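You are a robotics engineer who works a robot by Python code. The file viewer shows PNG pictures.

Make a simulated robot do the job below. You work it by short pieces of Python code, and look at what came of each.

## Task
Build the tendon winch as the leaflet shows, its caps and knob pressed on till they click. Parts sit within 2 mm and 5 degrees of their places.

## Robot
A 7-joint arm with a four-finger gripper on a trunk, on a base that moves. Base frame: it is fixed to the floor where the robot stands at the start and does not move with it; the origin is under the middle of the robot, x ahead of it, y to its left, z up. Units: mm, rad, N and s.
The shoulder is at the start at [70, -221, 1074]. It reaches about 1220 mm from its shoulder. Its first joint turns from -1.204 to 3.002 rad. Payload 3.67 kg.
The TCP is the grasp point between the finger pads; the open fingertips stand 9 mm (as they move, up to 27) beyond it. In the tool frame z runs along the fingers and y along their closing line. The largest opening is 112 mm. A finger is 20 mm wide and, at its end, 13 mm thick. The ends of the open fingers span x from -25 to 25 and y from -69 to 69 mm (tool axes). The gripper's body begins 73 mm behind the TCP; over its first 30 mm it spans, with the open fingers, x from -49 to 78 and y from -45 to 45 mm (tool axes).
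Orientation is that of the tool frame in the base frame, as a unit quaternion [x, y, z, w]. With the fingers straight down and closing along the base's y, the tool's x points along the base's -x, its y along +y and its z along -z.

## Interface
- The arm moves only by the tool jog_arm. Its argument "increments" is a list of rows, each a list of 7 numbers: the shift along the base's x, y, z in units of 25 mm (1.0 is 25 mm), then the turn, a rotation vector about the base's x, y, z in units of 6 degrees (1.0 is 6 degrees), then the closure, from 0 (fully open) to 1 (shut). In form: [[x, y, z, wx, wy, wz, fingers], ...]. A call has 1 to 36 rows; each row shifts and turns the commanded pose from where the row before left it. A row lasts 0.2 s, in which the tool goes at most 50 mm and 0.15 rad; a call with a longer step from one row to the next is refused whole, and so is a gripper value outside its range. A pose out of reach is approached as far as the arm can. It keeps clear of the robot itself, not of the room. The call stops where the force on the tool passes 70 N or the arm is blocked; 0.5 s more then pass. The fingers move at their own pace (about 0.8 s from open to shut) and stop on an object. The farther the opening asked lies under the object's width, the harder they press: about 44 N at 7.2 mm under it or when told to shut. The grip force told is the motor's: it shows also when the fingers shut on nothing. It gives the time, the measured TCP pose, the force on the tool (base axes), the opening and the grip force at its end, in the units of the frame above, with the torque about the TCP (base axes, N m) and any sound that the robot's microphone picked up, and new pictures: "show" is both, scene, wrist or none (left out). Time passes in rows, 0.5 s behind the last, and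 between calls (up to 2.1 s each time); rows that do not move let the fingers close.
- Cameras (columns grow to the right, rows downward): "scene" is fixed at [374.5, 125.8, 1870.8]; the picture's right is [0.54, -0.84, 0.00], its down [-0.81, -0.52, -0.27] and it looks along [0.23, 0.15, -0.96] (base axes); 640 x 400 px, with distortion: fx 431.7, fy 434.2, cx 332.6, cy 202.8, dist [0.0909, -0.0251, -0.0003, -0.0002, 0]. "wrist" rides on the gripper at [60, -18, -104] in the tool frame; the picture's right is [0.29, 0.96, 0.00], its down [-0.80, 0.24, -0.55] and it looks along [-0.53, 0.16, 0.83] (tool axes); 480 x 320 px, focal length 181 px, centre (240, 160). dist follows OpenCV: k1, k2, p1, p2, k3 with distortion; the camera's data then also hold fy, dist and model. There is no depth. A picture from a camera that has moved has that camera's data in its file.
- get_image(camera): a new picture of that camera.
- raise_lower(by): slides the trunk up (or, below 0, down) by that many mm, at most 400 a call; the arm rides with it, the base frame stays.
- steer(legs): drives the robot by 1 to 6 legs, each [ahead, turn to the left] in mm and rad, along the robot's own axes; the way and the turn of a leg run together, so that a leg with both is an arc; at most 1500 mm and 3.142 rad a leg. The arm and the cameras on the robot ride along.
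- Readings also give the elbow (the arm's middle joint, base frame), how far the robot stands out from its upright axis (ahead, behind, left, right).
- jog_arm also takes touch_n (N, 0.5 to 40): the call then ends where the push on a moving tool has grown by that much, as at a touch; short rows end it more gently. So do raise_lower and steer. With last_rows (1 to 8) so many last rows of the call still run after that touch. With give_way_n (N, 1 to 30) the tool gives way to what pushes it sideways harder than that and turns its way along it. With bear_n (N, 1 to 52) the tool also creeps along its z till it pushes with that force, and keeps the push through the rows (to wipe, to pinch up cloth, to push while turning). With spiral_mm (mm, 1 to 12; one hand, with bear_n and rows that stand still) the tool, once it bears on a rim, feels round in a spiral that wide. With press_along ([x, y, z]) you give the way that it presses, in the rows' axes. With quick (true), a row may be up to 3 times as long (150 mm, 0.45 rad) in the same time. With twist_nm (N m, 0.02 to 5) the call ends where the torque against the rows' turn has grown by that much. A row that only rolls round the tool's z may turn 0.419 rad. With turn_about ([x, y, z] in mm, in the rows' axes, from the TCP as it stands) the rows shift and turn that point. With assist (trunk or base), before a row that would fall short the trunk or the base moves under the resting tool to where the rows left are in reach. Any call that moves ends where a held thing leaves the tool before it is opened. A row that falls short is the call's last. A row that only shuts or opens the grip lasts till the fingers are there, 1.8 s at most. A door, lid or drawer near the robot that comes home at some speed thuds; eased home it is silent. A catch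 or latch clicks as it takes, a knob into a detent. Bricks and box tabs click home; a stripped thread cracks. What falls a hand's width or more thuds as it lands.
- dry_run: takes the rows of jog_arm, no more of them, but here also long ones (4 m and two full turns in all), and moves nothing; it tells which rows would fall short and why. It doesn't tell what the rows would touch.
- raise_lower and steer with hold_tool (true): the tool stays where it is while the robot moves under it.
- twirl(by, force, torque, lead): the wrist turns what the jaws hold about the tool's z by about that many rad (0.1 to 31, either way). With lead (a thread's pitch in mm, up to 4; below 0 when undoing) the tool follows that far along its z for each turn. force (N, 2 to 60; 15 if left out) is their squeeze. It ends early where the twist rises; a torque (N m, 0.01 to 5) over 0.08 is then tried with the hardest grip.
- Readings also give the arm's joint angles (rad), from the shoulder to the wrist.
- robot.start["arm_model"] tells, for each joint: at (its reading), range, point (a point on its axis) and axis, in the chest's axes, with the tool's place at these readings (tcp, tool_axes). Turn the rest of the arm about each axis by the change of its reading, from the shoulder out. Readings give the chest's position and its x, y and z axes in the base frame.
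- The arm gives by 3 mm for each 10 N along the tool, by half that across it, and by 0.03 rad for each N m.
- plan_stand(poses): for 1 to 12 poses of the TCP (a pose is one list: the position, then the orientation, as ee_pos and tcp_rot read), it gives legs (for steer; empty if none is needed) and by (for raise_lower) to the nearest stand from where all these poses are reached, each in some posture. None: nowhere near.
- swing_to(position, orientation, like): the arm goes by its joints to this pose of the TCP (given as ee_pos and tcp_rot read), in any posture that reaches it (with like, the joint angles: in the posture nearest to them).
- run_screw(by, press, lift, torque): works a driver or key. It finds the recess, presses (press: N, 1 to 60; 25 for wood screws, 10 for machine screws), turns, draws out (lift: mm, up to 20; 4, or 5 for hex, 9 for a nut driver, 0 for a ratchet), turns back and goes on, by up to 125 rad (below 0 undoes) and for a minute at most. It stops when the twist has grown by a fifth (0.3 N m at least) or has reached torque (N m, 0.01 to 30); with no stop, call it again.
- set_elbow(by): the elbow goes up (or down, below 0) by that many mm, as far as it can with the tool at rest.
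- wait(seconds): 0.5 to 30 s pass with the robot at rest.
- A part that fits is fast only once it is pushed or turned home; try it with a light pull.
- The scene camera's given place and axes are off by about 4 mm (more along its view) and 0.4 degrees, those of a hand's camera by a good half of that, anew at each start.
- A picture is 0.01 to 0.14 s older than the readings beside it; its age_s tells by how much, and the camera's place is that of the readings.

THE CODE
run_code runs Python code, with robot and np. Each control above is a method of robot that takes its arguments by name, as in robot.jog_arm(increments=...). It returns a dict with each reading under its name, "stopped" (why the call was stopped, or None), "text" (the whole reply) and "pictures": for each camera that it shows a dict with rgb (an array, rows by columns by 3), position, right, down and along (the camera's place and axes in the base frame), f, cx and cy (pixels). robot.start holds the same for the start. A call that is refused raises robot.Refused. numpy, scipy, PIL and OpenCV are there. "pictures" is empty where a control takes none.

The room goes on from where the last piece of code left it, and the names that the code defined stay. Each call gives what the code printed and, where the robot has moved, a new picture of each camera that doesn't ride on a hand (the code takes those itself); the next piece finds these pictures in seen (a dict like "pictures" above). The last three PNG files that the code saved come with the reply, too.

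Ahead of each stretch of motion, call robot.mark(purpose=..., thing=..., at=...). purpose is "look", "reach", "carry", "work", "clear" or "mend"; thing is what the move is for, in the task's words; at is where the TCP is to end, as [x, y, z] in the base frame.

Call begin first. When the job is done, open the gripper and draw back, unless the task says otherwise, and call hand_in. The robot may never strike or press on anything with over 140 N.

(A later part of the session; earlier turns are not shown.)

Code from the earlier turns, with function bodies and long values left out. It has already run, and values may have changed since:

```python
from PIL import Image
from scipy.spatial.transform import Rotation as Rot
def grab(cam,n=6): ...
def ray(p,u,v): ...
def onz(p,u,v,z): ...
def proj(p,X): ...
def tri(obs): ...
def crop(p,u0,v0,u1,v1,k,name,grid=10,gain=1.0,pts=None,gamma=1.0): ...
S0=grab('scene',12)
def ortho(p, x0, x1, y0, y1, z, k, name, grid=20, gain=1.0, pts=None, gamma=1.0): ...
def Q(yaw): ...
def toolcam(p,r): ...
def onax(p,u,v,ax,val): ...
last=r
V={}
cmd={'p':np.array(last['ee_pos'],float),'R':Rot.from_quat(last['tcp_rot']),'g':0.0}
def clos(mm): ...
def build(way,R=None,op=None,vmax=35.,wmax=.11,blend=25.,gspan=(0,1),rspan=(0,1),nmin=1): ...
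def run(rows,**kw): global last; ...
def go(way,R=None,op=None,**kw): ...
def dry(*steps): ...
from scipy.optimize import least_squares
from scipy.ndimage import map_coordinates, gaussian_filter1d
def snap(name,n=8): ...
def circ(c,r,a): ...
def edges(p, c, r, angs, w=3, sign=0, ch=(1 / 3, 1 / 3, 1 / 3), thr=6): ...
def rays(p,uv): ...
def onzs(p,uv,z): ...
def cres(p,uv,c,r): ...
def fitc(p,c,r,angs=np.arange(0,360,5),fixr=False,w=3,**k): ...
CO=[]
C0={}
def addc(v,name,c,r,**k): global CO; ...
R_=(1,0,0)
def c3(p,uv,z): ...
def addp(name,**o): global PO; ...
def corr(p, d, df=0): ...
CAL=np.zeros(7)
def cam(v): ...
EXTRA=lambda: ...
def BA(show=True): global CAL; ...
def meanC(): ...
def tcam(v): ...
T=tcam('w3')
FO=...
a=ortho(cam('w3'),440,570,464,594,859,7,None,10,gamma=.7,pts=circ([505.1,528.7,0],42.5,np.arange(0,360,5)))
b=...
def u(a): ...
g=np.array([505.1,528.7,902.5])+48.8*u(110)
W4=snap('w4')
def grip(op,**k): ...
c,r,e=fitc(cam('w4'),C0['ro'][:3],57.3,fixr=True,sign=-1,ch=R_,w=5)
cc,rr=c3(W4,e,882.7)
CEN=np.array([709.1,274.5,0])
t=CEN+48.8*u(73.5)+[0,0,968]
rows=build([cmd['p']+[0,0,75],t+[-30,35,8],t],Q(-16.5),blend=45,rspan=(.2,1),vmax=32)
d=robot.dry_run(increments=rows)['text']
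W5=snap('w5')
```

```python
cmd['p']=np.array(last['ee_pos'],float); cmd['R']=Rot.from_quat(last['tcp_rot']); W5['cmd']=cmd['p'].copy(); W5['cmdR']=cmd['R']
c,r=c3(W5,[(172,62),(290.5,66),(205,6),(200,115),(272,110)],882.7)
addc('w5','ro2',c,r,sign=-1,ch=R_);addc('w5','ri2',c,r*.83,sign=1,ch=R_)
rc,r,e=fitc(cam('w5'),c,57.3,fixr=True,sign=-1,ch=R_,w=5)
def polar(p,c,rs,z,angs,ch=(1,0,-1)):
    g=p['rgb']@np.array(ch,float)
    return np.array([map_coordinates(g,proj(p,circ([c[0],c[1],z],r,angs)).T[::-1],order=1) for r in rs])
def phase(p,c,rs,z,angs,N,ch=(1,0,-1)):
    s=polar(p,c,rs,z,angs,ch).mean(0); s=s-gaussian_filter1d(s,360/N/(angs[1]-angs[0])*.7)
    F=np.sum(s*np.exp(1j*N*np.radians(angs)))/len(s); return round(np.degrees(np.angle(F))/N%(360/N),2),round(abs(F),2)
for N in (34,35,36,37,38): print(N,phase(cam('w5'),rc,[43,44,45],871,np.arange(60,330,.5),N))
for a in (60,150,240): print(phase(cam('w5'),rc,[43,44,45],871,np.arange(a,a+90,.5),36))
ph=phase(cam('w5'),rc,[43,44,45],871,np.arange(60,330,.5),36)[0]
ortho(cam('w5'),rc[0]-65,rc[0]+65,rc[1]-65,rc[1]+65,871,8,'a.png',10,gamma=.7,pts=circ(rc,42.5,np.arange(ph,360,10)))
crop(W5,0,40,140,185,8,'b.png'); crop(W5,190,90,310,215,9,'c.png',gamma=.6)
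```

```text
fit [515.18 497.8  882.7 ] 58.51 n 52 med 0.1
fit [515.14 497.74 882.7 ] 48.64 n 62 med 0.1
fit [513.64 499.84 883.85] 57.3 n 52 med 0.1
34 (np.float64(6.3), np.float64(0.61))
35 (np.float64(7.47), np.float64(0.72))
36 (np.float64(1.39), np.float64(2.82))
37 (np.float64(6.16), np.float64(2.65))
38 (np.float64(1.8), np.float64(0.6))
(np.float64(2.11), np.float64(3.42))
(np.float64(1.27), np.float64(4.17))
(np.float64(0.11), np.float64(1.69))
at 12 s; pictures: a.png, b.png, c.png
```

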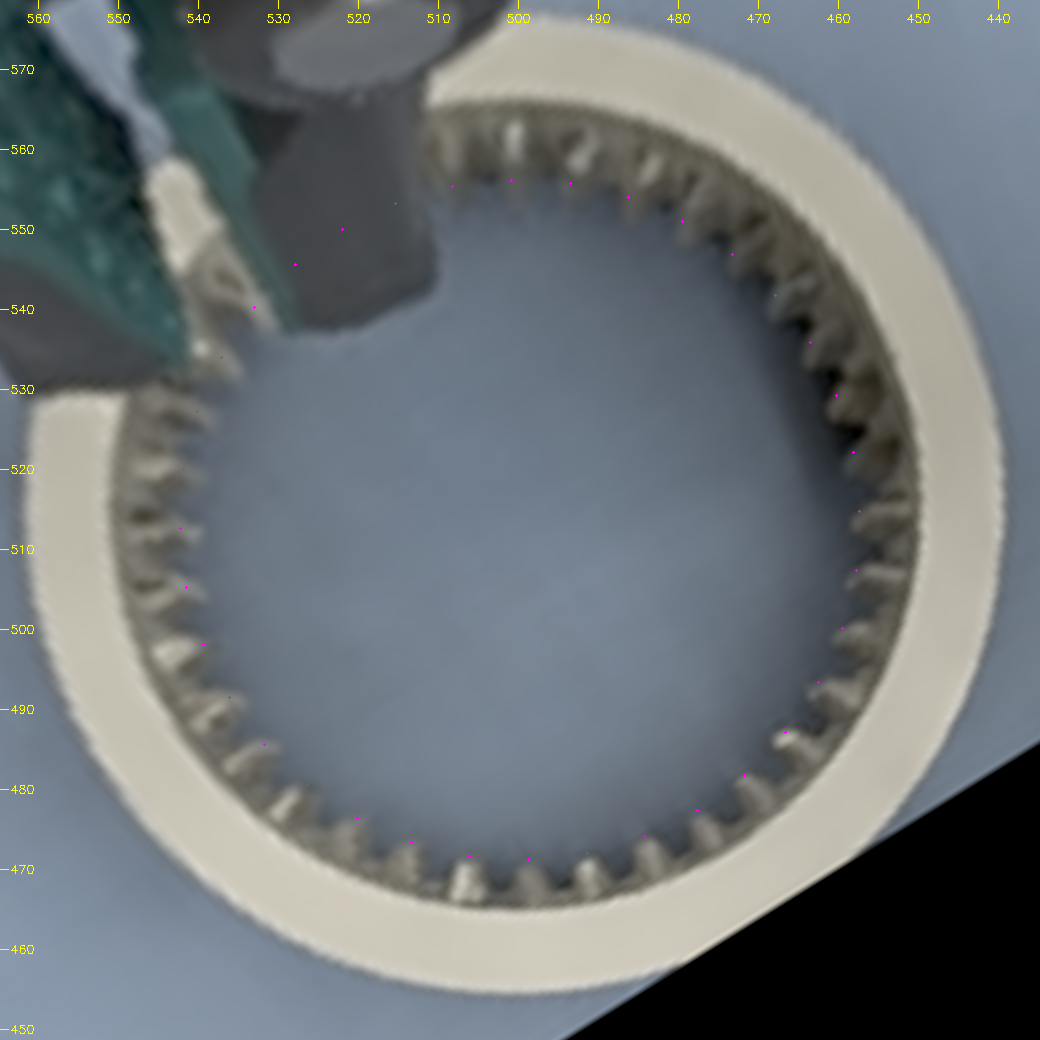

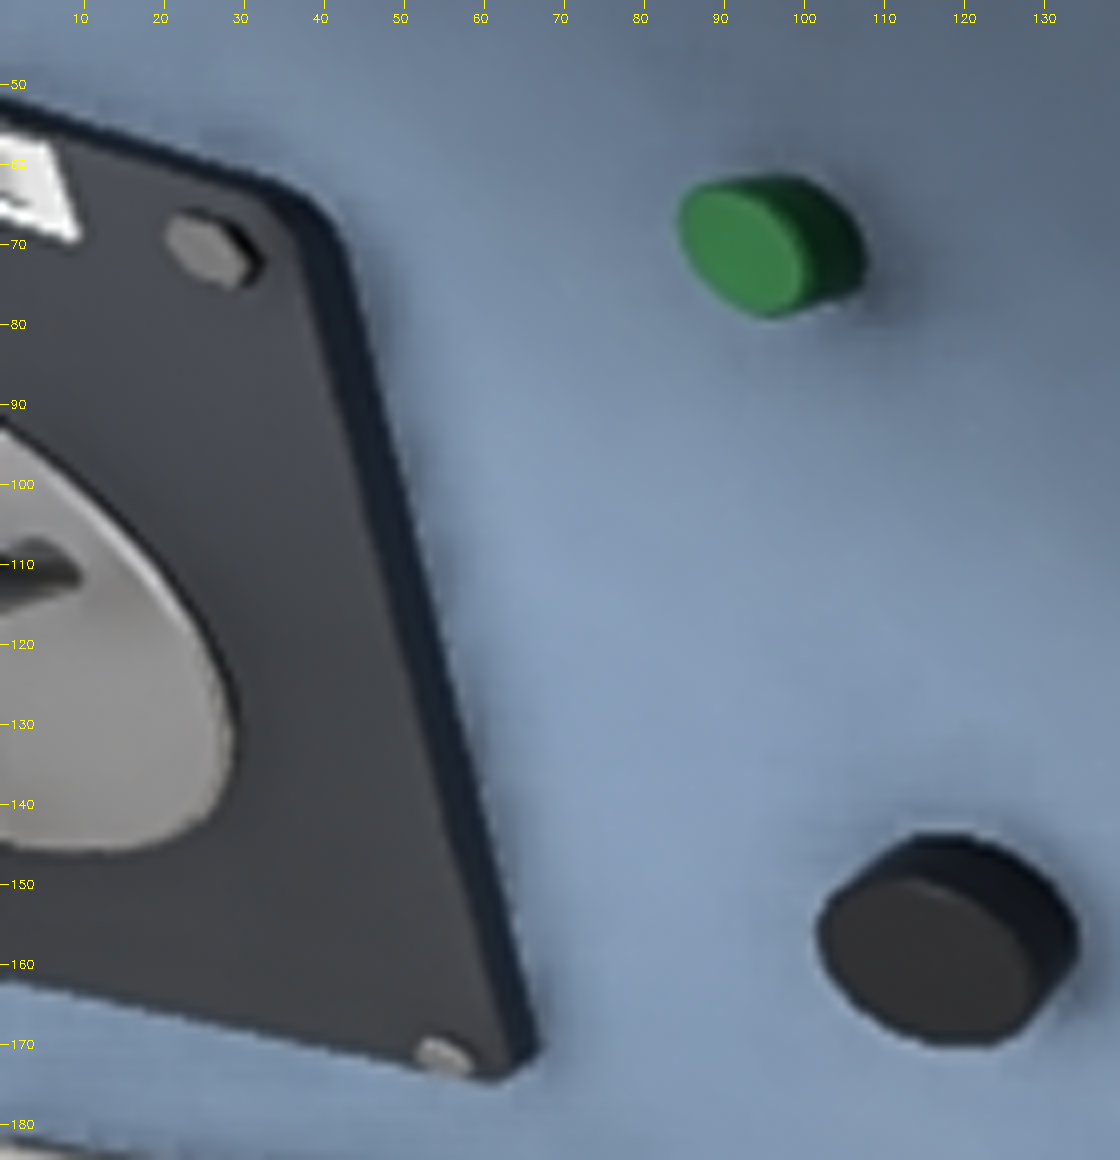

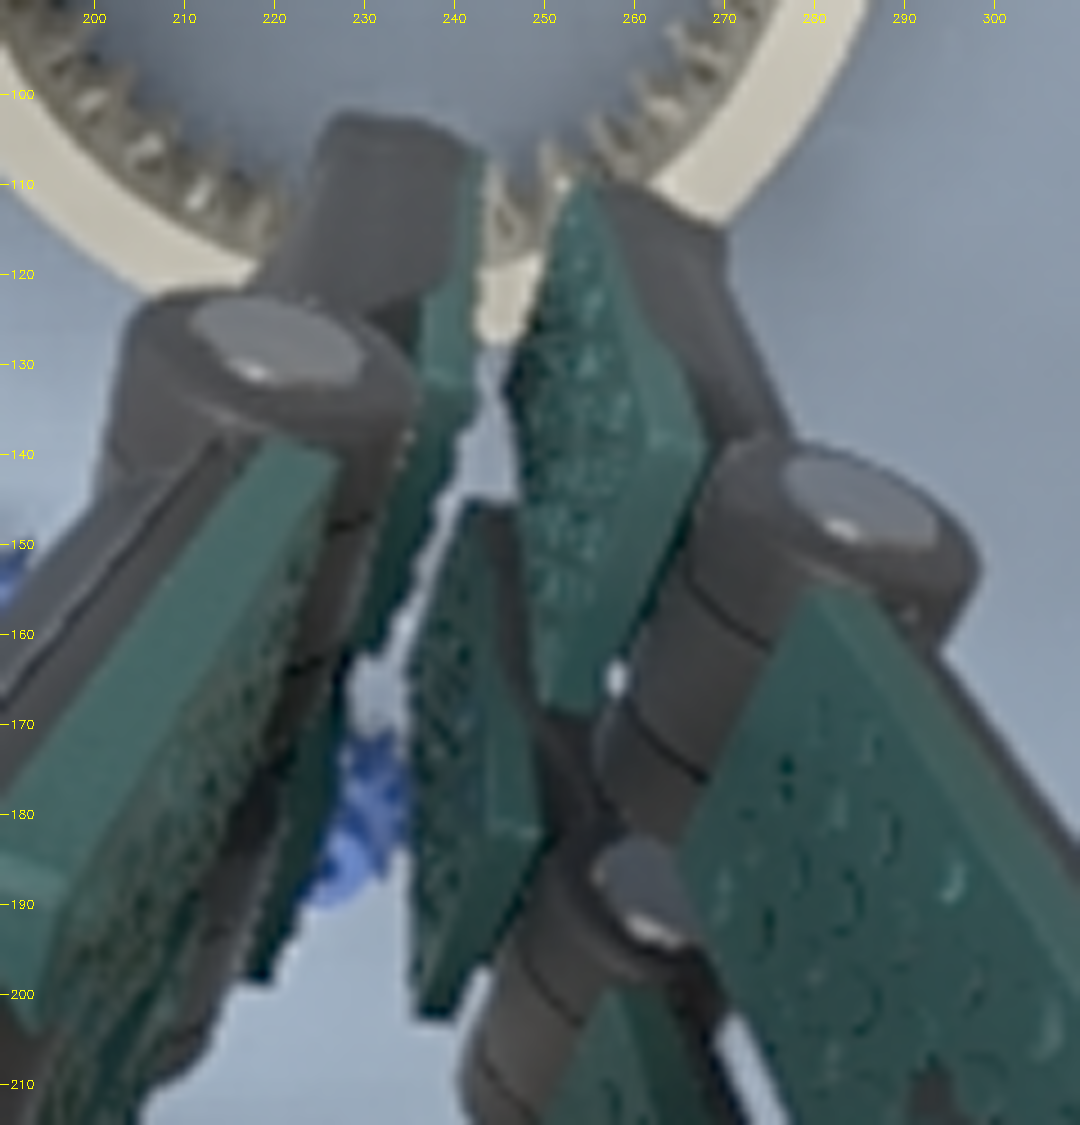

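```python
SIG=[.6,.002]
addp('scr2',w5=(25.6,70.8)); addp('scr3',w5=(54.5,171.6)); addp('cap3',w5=(92.2,70.6)); addp('knob',w5=(115.2,159.6)); addp('pl2',w4=(84.3,212.5))
BA()
_run=run
def run(rows,**kw):
    r=_run(rows,**kw)
    if r['stopped'] or 'commanded pose is now' in r['text']:
        cmd['p']=np.array(r['ee_pos'],float); cmd['R']=Rot.from_quat(r['tcp_rot']); print('   cmd reset to measured')
    return r
g=np.r_[C0['ro2'][:2],888.0]+46.8*u(101.5)
robot.mark(purpose='mend',thing='ring gear',at=list(g))
go([g+[0,0,48],g+[0,0,5]],Q(11.5),36,vmax=22,blend=18,gspan=(0,.2),rspan=(0,.6))
W6=snap('w6')
c,r,e=fitc(cam('w6'),C0['ro2'][:3],57.3,fixr=True,sign=-1,ch=R_,w=5)
T=tcam('w6'); print('ring in tool',least_squares(lambda x:cres(T,e,x,57.3),[0,-47,10]).x)
crop(W6,40,0,320,240,5,'a.png',20,pts=e,gamma=.7)
```

```text
w0 disc rms 0.31
s0 pinB [0.23 0.62]
w0 scr3 [0.31 0.55]
cost 57.48185996972776 CAL [ 0.94 -0.71  0.07  0.01  0.07  0.13  0.1 ] sd [2.26 2.29 2.26 0.19 0.18 0.22 0.23]
s0 [ 2.99 -0.95 -2.33 -0.15  0.35  0.08]
w0 [-0.23  1.38 -1.78  0.1   0.19  0.04]
w1 [-0.12 -0.24  0.28  0.13 -0.02 -0.08]
w2 [ 0.22  0.38 -0.58 -0.14 -0.13  0.13]
w3 [-0.31 -0.33  0.15  0.06 -0.    0.1 ]
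w4 [ 0.14 -0.07  0.06 -0.05  0.05 -0.09]
w5 [ 0.13  0.18  0.08 -0.01  0.09 -0.04]
disc [709.03 272.84 870.74  41.97]
ri [505.05 526.87 885.44  47.57]
ri2 [  827.45   607.07 -1201.92   559.67]
ro [505.16 526.93 885.25  57.27]
ro2 [ 1140.31   716.38 -3278.18  1285.69]
cap3 [588.73 374.75 872.48]
knob [689.69 419.19 875.79]
pinA [700.04 244.3  911.15]
pinB [688.47 294.29 908.24]
pinC [738.15 280.   908.85]
pl1 [507.41 357.46 884.09]
pl2 [645.78 499.8  882.57]
pl3 [646.56 565.25 881.51]
scr1 [655.5  198.24 870.4 ]
scr2 [626.87 314.63 870.29]
scr3 [763.27 347.16 870.42]
scr4 [791.1  230.96 870.97]
stub [709.23 272.48 878.15]
t: 17.8 | ee_pos: [839.2, 652.3, 971.2] | tcp_rot: [-0.087, 0.996, -0.016, -0.02] | ft_force: [-8.0, -3.8, 2.8] | moment: [-0.19, 0.13, -0.27] | opening: 35.2 | grasp_force: 1.9 | joint angles: [1.969, -0.257, 0.681, 0.644, -0.517, -1.45, 0.949] | out of reach, approached as far as the arm can: row 20 (row 20: joint 2 at its end (1 is at the shoulder); short by 8.0 mm and 0.0 rad) | joints allow a turn about the tool's z of: [2.094, -4.014] | stops so far: 1, the hardest at 78 N | stopped in row 20: the force on the tool passed its limit at 78 N (the readings are from after the stop); the commanded pose is now the measured one
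   cmd [1130.98  762.24  893.  ] stopped stopped in row 20: the force on the tool passed its limit at 78 N (the readings are from after the stop); the commanded pose is now the measured one chest z 1073.8
   cmd reset to measured
w6 cam in tool [  61.68  -19.15 -101.66] [-0.5301, 0.1595, 0.8328] [0.2889, 0.9574, 0.0005]
   vs cmd [  61.68  -19.15 -101.66] [-0.5301, 0.1595, 0.8328] [0.2889, 0.9574, 0.0005]
numpy/_core/fromnumeric.py:3860: RuntimeWarning: Mean of empty slice.
  return _methods._mean(a, axis=axis, dtype=dtype,
numpy/_core/_methods.py:144: RuntimeWarning: invalid value encountered in scalar divide
  ret = ret.dtype.type(ret / rcount)
fit [ 1140.31   716.38 -3278.18] 57.3 n 0 med nan
ring in tool [  0. -47.  10.]
at 18 s; hardest force stop 78 N; pictures: scene, a.png
```

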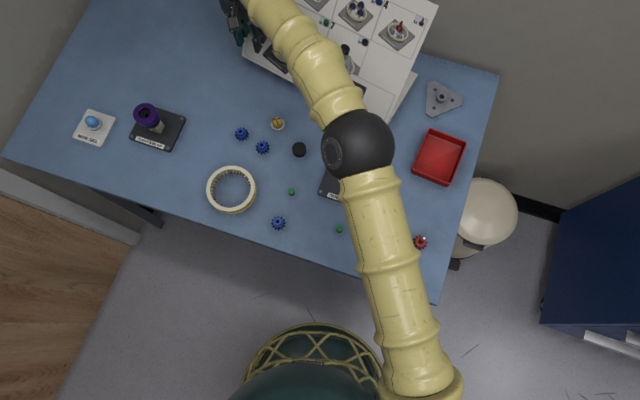

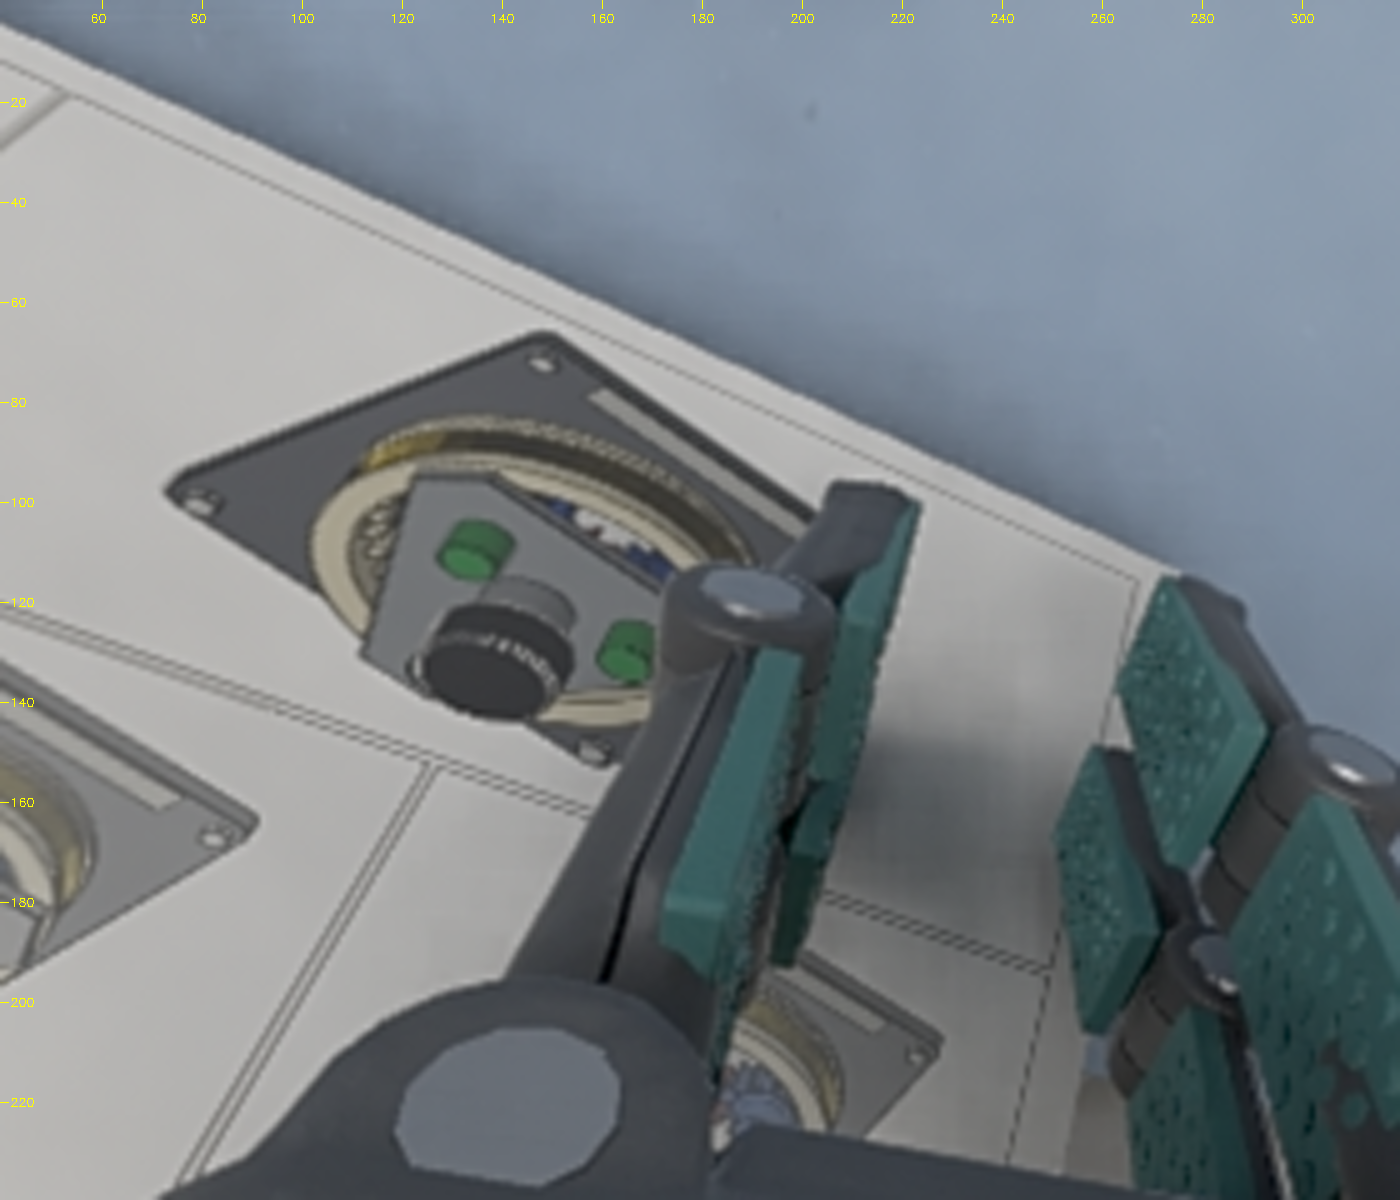

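```python
CO=[o for o in CO if o[1] not in('ro2','ri2')]
S1=grab('scene',8)
a=crop(S0,190,0,520,200,4,None,20); b=crop(S1,190,0,520,200,4,None,20)
Image.fromarray(np.vstack([a,b])).save('a.png')
crop(W6,0,0,480,320,3,'b.png',20)
print(last['text'])
```

```text
t: 17.8
ee_pos: [839.2, 652.3, 971.2]
tcp_rot: [-0.087, 0.996, -0.016, -0.02]
ft_force: [-8.0, -3.8, 2.8]
moment: [-0.19, 0.13, -0.27]
opening: 35.2
grasp_force: 1.9
joint angles: [1.969, -0.257, 0.681, 0.644, -0.517, -1.45, 0.949]
elbow: [622.5, 237.6, 1242.1]
out of reach, approached as far as the arm can: row 20 (row 20: joint 2 at its end (1 is at the shoulder); short by 8.0 mm and 0.0 rad)
joints allow a turn about the tool's z of: [2.094, -4.014]
trunk travel left (down, up): [-523.0, 317.0]
robot x, y, heading: [124.0, 30.7, 0.516]
stands out: [999.0, 280.0, 300.0, 303.0]
chest position: [121.7, 29.8, 1073.8]
chest axes: [[0.8724, 0.4888, 0.0007], [-0.4888, 0.8724, 0.0001], [-0.0006, -0.0004, 1.0]]
stops so far: 1, the hardest at 78 N
stopped in row 20: the force on the tool passed its limit at 78 N (the readings are from after the stop); the commanded pose is now the measured one
at 18 s; pictures: a.png, b.png
```

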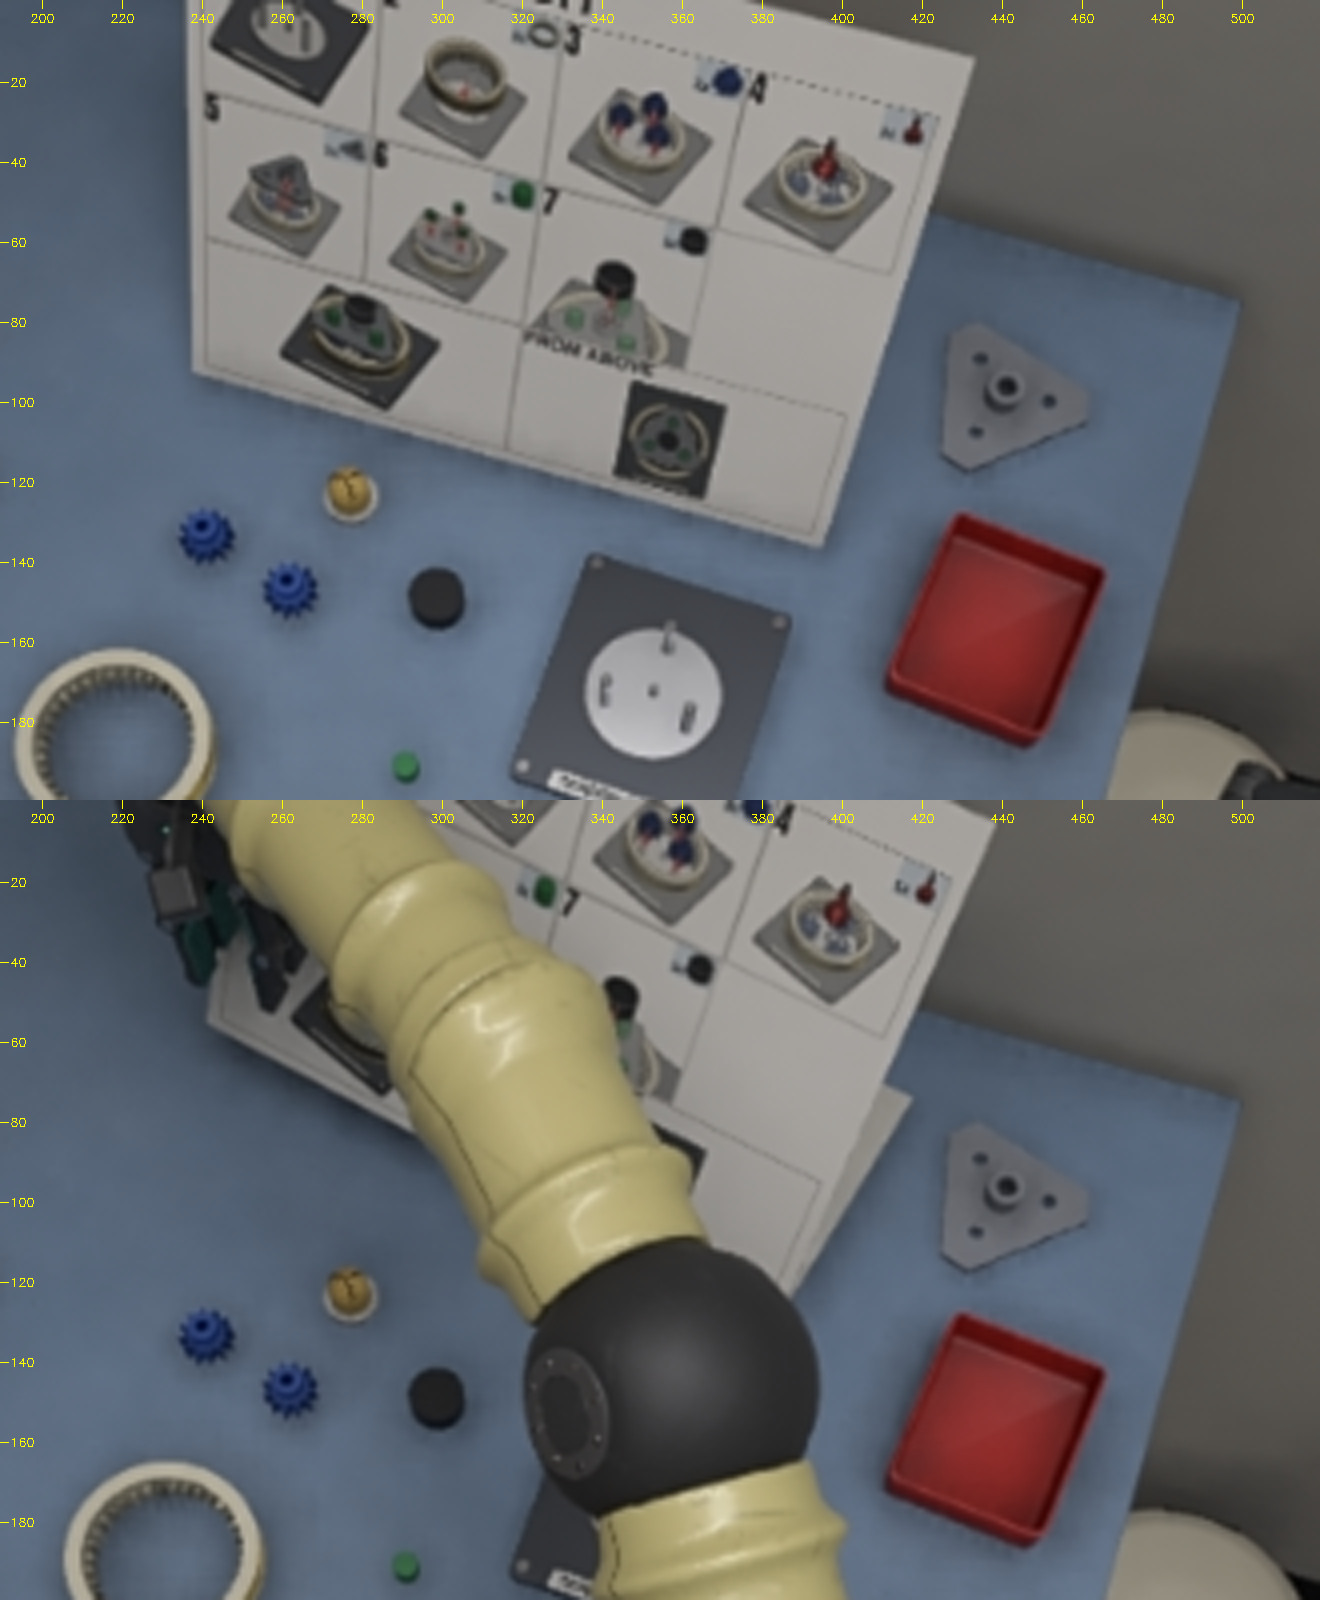

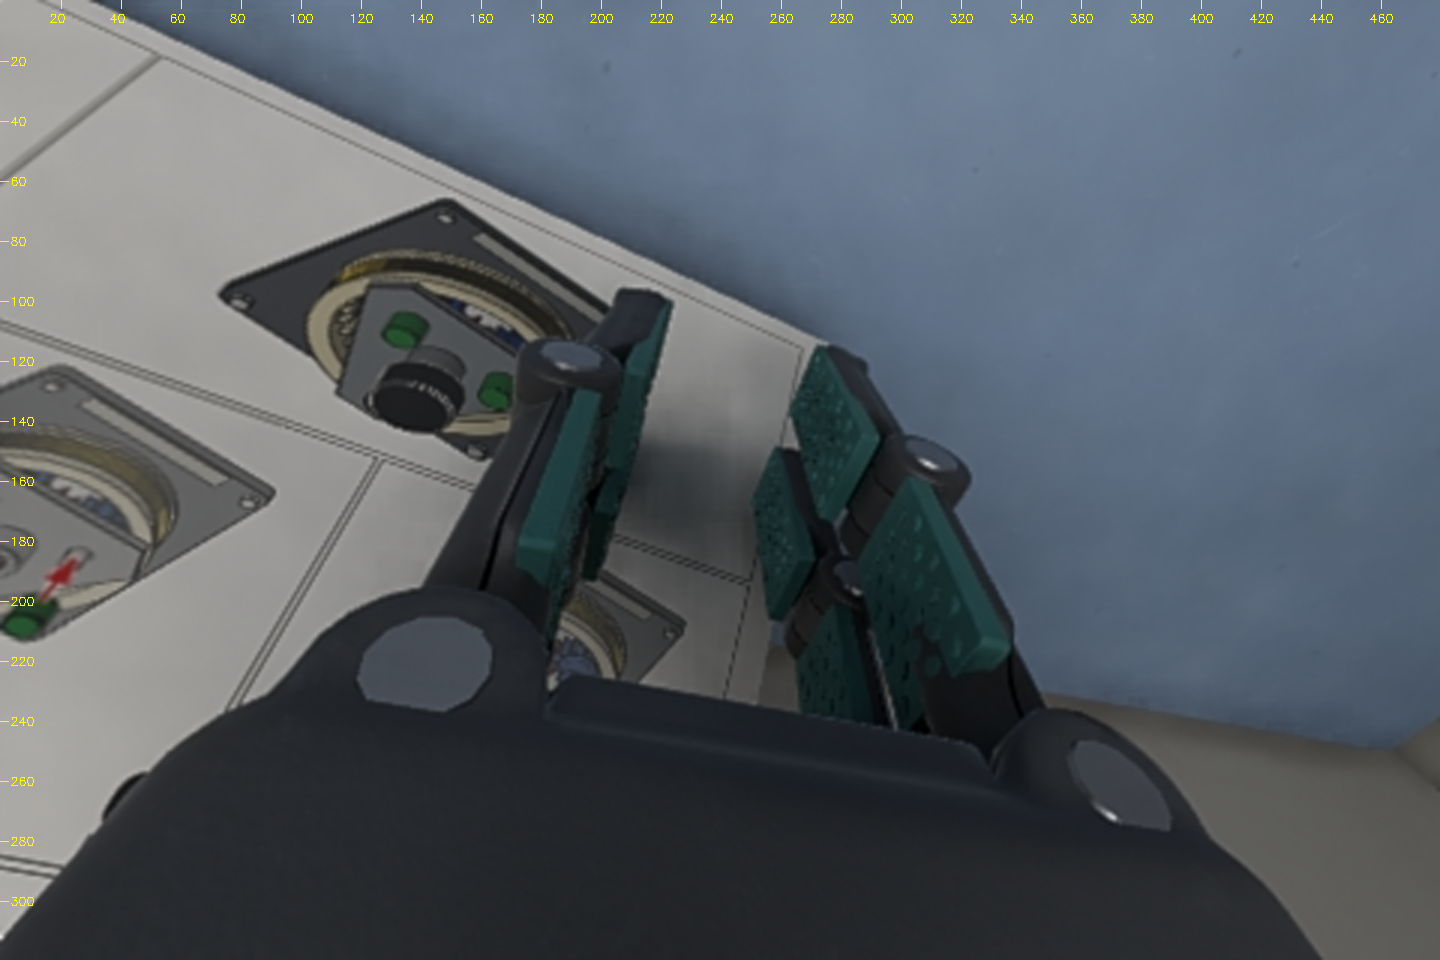

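```python
def EXTRA():
    P,M=MC; p=dict(V['w0']); p['position']=P; p['right'],p['down'],p['along']=M.T; T=corr(p,CAL[:6],CAL[6])
    X=np.array([[x,s*op/2,9.] for op,uv,x,s in FO[:8]]); return [(proj(T,X)-np.array([f[1] for f in FO[:8]])).ravel()/.8]
MC=meanC(); BA()
sc=cam('s0'); ZT=C0['ro'][2]-24
BL0,BR0=onz(sc,237.3,92.5,ZT+3),onz(sc,394.7,136,ZT+3); BL1=onz(sc,241,55,ZT+3); Bm1=onz(sc,291,82.8,ZT+3)
print('old',BL0,BR0,np.linalg.norm(BL0-BR0),np.degrees(np.arctan2(*(BL0-BR0)[1::-1]))-90)
print('new',BL1,Bm1,np.degrees(np.arctan2(*(BL1-Bm1)[1::-1]))-90,'foot',onz(sc,417,74,ZT+3))
w=cam('w6')
for uv in [(15,0),(150,57.5),(273,114),(460,249),(352,230)]: print(uv,onz(w,*uv,ZT+3))
crop(W6,190,90,300,250,8,'a.png'); crop(S1,215,20,305,95,12,'b.png')
print('purple',tri([(sc,146,114),(cam('w5'),393,226.5),(cam('w1'),416,166)]))
print('3',tri([(sc,333,10),(cam('w0'),414.5,271.2)]),'5', tri([(sc,243,27),(cam('w0'),475.6,233.5)]))
```

```text
w0 disc rms 0.31
s0 pinB [0.22 0.62]
w0 scr3 [0.31 0.56]
cost 56.79773498249028 CAL [ 1.46 -1.18  2.47 -0.01  0.05  0.15  0.12] sd [0.32 0.33 0.51 0.19 0.17 0.19 0.24]
s0 [ 2.43 -1.16  0.15 -0.14  0.34  0.09]
w0 [ 0.1   1.13 -1.91  0.12  0.21  0.04]
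w1 [-0.19 -0.23  0.25  0.14 -0.03 -0.09]
w2 [ 0.22  0.37 -0.6  -0.13 -0.12  0.13]
w3 [-0.3  -0.32  0.16  0.06 -0.    0.1 ]
w4 [ 0.15 -0.04  0.08 -0.05  0.05 -0.09]
w5 [ 0.16  0.15  0.08 -0.01  0.1  -0.03]
disc [709.45 273.83 868.5   41.96]
ri [505.53 527.87 883.19  47.57]
ro [505.63 527.93 883.    57.26]
cap3 [589.17 375.76 870.25]
knob [690.13 420.16 873.55]
pinA [700.45 245.3  908.9 ]
pinB [688.89 295.29 906.  ]
pinC [738.56 280.99 906.6 ]
pl1 [507.86 358.47 881.87]
pl2 [646.23 500.79 880.34]
pl3 [647.03 566.23 879.29]
scr1 [655.9  199.25 868.17]
scr2 [627.3  315.64 868.05]
scr3 [763.69 348.13 868.19]
scr4 [791.51 231.95 868.71]
stub [709.64 273.48 875.92]
old [736.1  641.76 862.  ] [851.71 236.7  862.  ] 421.2331840711485 15.928860906904063
new [830.5  696.78 862.  ] [834.78 541.07 862.  ] 1.5777689273069768 foot [1033.36  276.17  862.  ]
(15, 0) [842.01 426.07 862.  ]
(150, 57.5) [832.37 545.63 862.  ]
(273, 114) [825.17 688.79 862.  ]
(460, 249) [ 884.32 1137.23  862.  ]
(352, 230) [937.14 921.12 862.  ]
purple (array([546.71, 743.44, 943.68]), [np.float64(0.9201092936821371), np.float64(1.7950169094419122), np.float64(1.095625025508364)])
3 (array([ 920.33,  466.15, 1090.34]), [np.float64(0.33652070608488444), np.float64(0.3365207060850479)]) 5 (array([ 823.59,  647.26, 1015.36]), [np.float64(0.925675059120096), np.float64(0.92567505912002)])
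at 18 s; pictures: a.png, b.png
```

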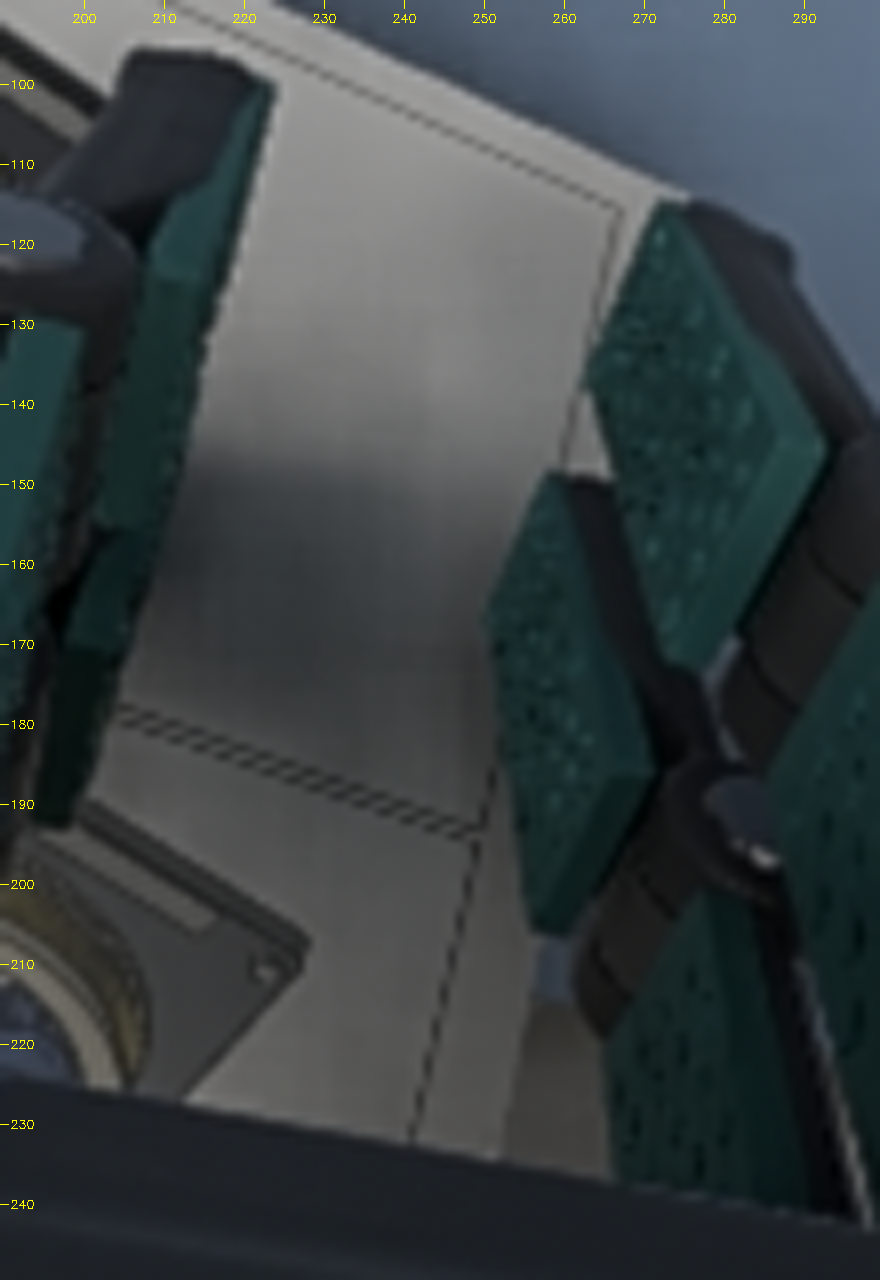

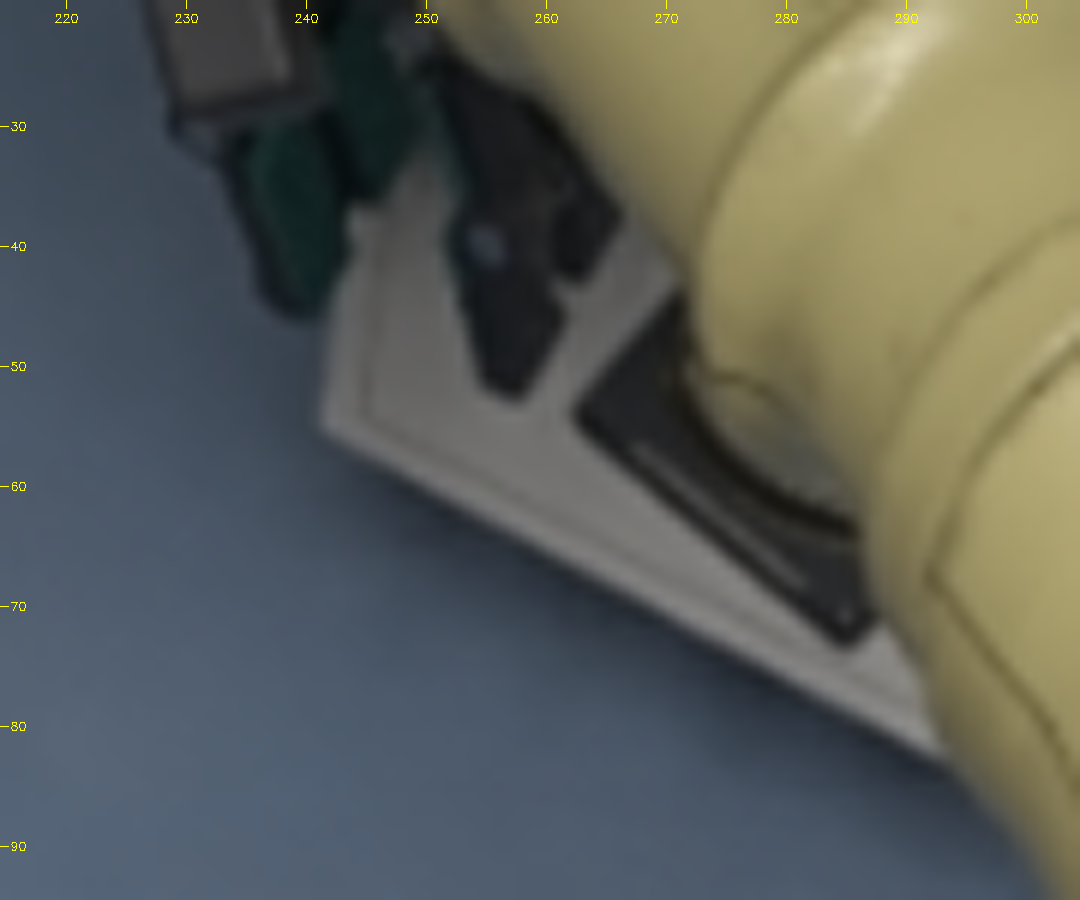

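```python
_build=build
def build(way,*a,far=False,**k):
    for w in way:
        w=np.array(w,float); assert np.all(np.isfinite(w))
        assert 440<w[0]<(1040 if far else 790) and 20<w[1]<(720 if far else 620) and 880<w[2]<1120, ('target out of bounds',w)
    return _build(way,*a,**k)
def go(way,R=None,op=None,**kw):
    bk={k:kw.pop(k) for k in list(kw) if k in('vmax','wmax','blend','gspan','rspan','nmin','far')}
    rows=build(way,R,op,**bk)
    d=robot.dry_run(increments=rows)['text']; assert 'every row' in d, d
    return run(rows,**kw)
t=cmd['p']+[-75,-12,2]
robot.mark(purpose='mend',thing='leaflet stand',at=list(t))
go([t],Q(5),None,vmax=8,far=True)
W7=snap('w7'); crop(W7,0,0,480,320,3,'a.png',20)
S2=grab('scene',8); crop(S2,190,0,520,200,4,'b.png',20)
```

```text
t: 21.3 | ee_pos: [766.6, 640.8, 971.4] | tcp_rot: [-0.047, 0.999, 0.004, 0.006] | ft_force: [-0.3, 0.4, 0.1] | moment: [-0.01, 0.05, -0.03] | opening: 34.8 | grasp_force: 0.0 | joint angles: [2.145, -0.213, 0.698, 1.026, -0.508, -1.216, 1.173] | joints allow a turn about the tool's z of: [1.222, -4.363] | stops so far: 1, the hardest at 78 N
   cmd [764.2 640.3 973.2] stopped None chest z 1074.5
w7 cam in tool [  60.62  -18.71 -104.  ] [-0.5275, 0.1611, 0.8342] [0.2909, 0.9568, -0.0008]
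   vs cmd [  59.33  -19.6  -101.3 ] [-0.5366, 0.1709, 0.8264] [0.2974, 0.9548, -0.0043]
at 21 s; pictures: scene, a.png, b.png
```

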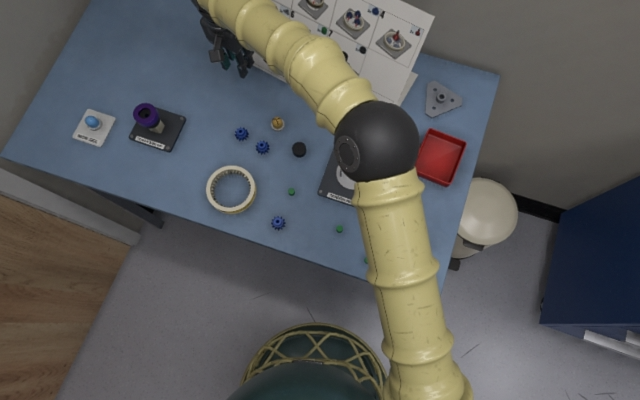

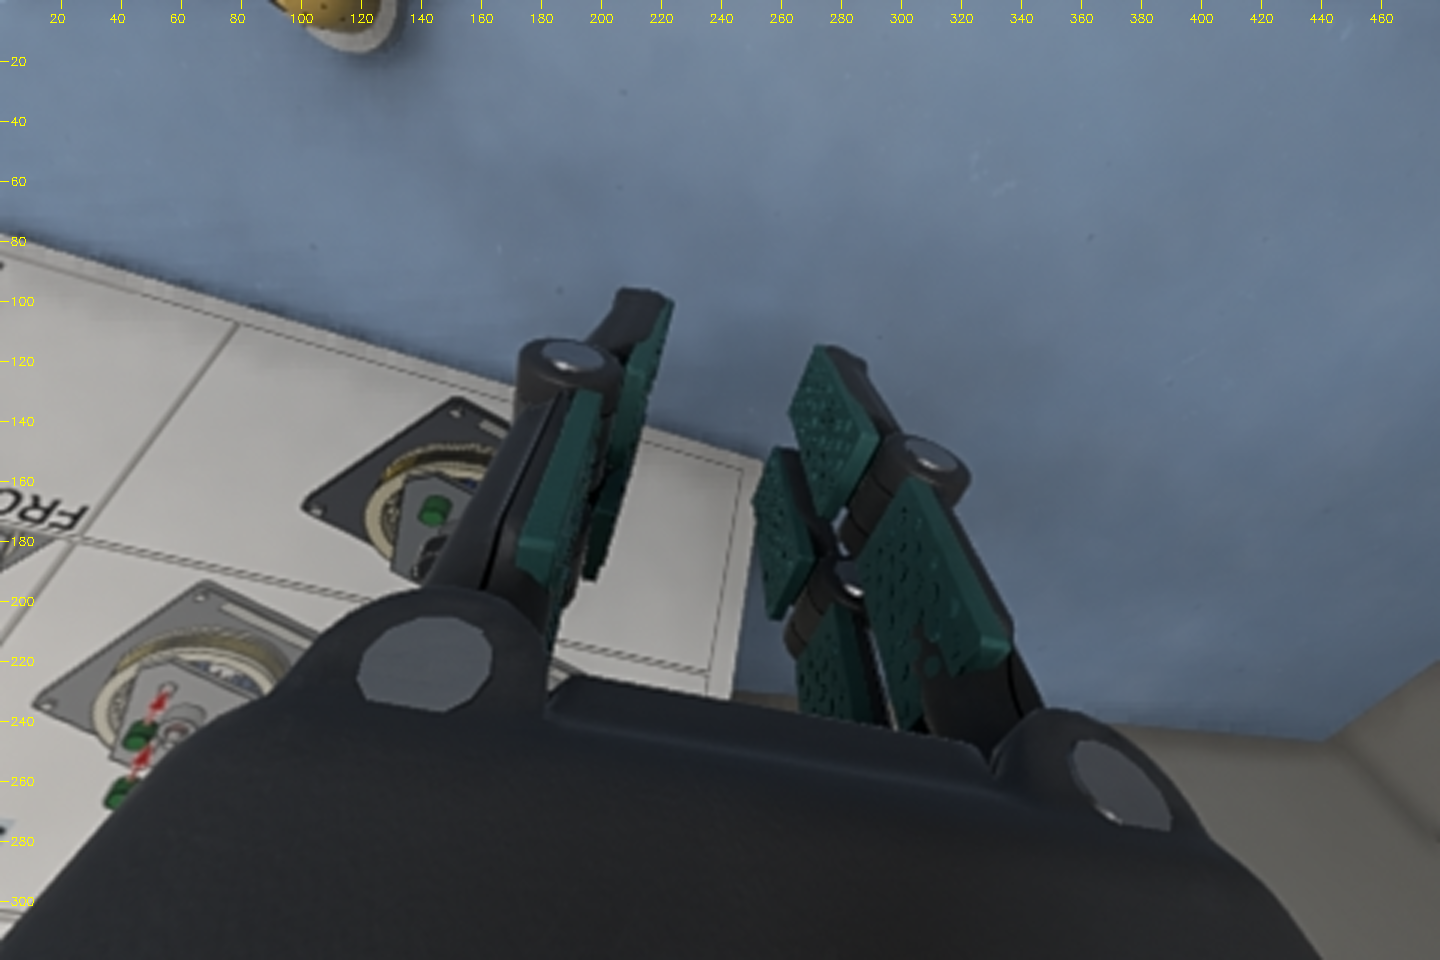

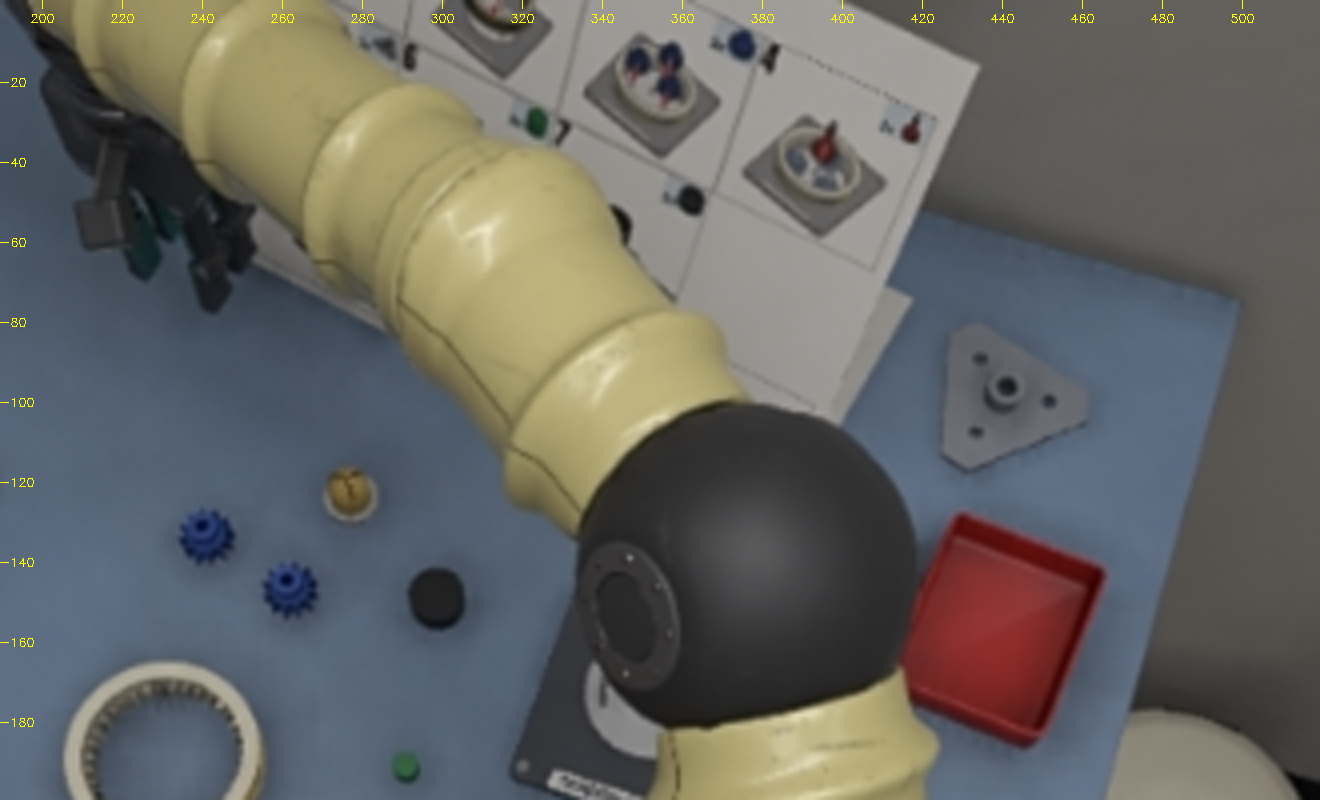

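```python
def est(v):
    p=V[v]; P,M=meanC(); Mw=np.stack([p['right'],p['down'],p['along']],1)
    Rc=Rot.from_matrix(Mw@M.T); R=Rot.concatenate([Rc,Rot.from_quat(p['q'])]).mean()
    return (p['position']-R.apply(P)+p['ee'])/2,R
def resync(v,gain=1.):
    p,R=est(v); dr=(R*cmd['R'].inv()).as_rotvec(); print('resync',p-cmd['p'],np.degrees(dr))
    cmd['p']=cmd['p']+gain*(p-cmd['p']); cmd['R']=Rot.from_rotvec(gain*dr)*cmd['R']
resync('w7')
w=cam('w7')
pts=[onz(w,*uv,ZT+3) for uv in [(0,76.3),(100,106.3),(170,127.5),(215,141.2),(253,152.6)]]; print(np.array(pts))
print(onz(sc,254,65.3,ZT+3),onz(sc,285,82,ZT+3),onz(sc,417.5,74.3,ZT+3))
n0=u(15.93)
for P in ([920.33,466.15,1090.34],[823.59,647.26,1015.36]): print('slope',np.degrees(np.arctan2(P[2]-862,(np.array(P)-BL0)@n0)))
yaw1=np.degrees(np.arctan2(*(pts[-1]-pts[0])[1::-1]))-90; print(yaw1)
def frame(yaw,sl=60.5):
    b=u(yaw); l=u(yaw+90); s=np.radians(sl); e=b*np.cos(s)+np.array([0,0,np.sin(s)]); N=-b*np.sin(s)+np.array([0,0,np.cos(s)]); return b,l,e,N
b,l,e,N=frame(yaw1)
for uv in [(242.9,231),(247,202),(250,180)]:
    o,d=ray(w,*uv); X=o+d*((pts[-1]-o)@N)/(d@N); print('edge',X,(X-pts[-1])@l)
BL1=pts[-1]
c1=BL1-210*l+90*b; c0=BL0-210*u(105.93)+90*n0; print('centre shift',c1-c0,np.linalg.norm(c1-c0),'front mid',BL1-210*l-(BL0+BR0)/2)
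def hook(BL,yaw,a=35,p=35,h=62,zc=-12,out=0,back=0):
    b,l,e,N=frame(yaw); a,p=np.radians([a,p])
    y=np.cos(a)*l-np.sin(a)*N; wv=-np.cos(a)*N-np.sin(a)*l; z=np.cos(p)*wv-np.sin(p)*e
    R=Rot.from_matrix(np.stack([np.cross(y,z),y,z],1))
    return BL+e*h/e[2]+(out-56)*y-zc*z-back*wv,R
for a_,p_ in [(35,35),(30,30),(35,20),(40,15),(30,15),(25,20)]:
    P,R=hook(BL1,yaw1,a_,p_,out=10); wr=P-222*R.as_matrix()[:,2]
    rows=[[float(x) for x in list((P-cmd['p'])/25)+list((R*cmd['R'].inv()).as_rotvec()/np.radians(6))+[0]]]
    print(a_,p_,P,wr,np.linalg.norm(wr-[292,-128,1074]).round(),robot.dry_run(increments=rows)['text'])
```

```text
resync [ 2.48  0.71 -1.4 ] [ 0.49 -0.59  0.48]
[[835.   396.26 862.  ]
 [830.1  493.44 862.  ]
 [826.33 573.52 862.  ]
 [823.71 631.56 862.  ]
 [821.03 685.15 862.  ]]
[824.25 650.85 862.  ] [828.21 555.49 862.  ] [1033.29  274.62  862.  ]
slope 60.5445440050022
slope 60.82070317519348
2.7679246439528526
edge [870.81 689.12 950.22] 1.556762444330203
edge [854.65 688.28 921.62] 1.5036483049108738
edge [840.7  687.42 896.93] 1.3130659490809788
centre shift [40.78 15.22  0.  ] 43.52843747213289 front mid [37.27 36.17  0.  ]
35 35 [838.84 642.64 927.04] [ 766.93  743.59 1111.21] 993.0 every row is in reach
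30 30 [843.12 641.13 925.67] [ 748.33  732.79 1104.27] 975.0 every row is in reach
35 20 [841.27 641.93 928.87] [ 724.28  756.07 1079.1 ] 984.0 every row is in reach
40 15 [838.62 643.26 931.48] [ 717.42  775.4  1062.38] 999.0 would fall short: row 1 (row 1: joint 2, 6 at its end (1 is at the shoulder); short by 4.0 mm and 0.052 rad; no clear posture reaches the last pose from here; it does with the base 600.0 mm ahead and 0.0 to the left and the trunk moved by -300.0; with assist the robot looks for a place from which the rows are in reach)
30 15 [845.47 640.65 927.68] [ 707.12  741.3  1069.13] 963.0 every row is in reach
25 20 [848.28 639.96 924.97] [ 717.    721.88 1084.15] 950.0 every row is in reach
at 21 s; pictures: scene
```

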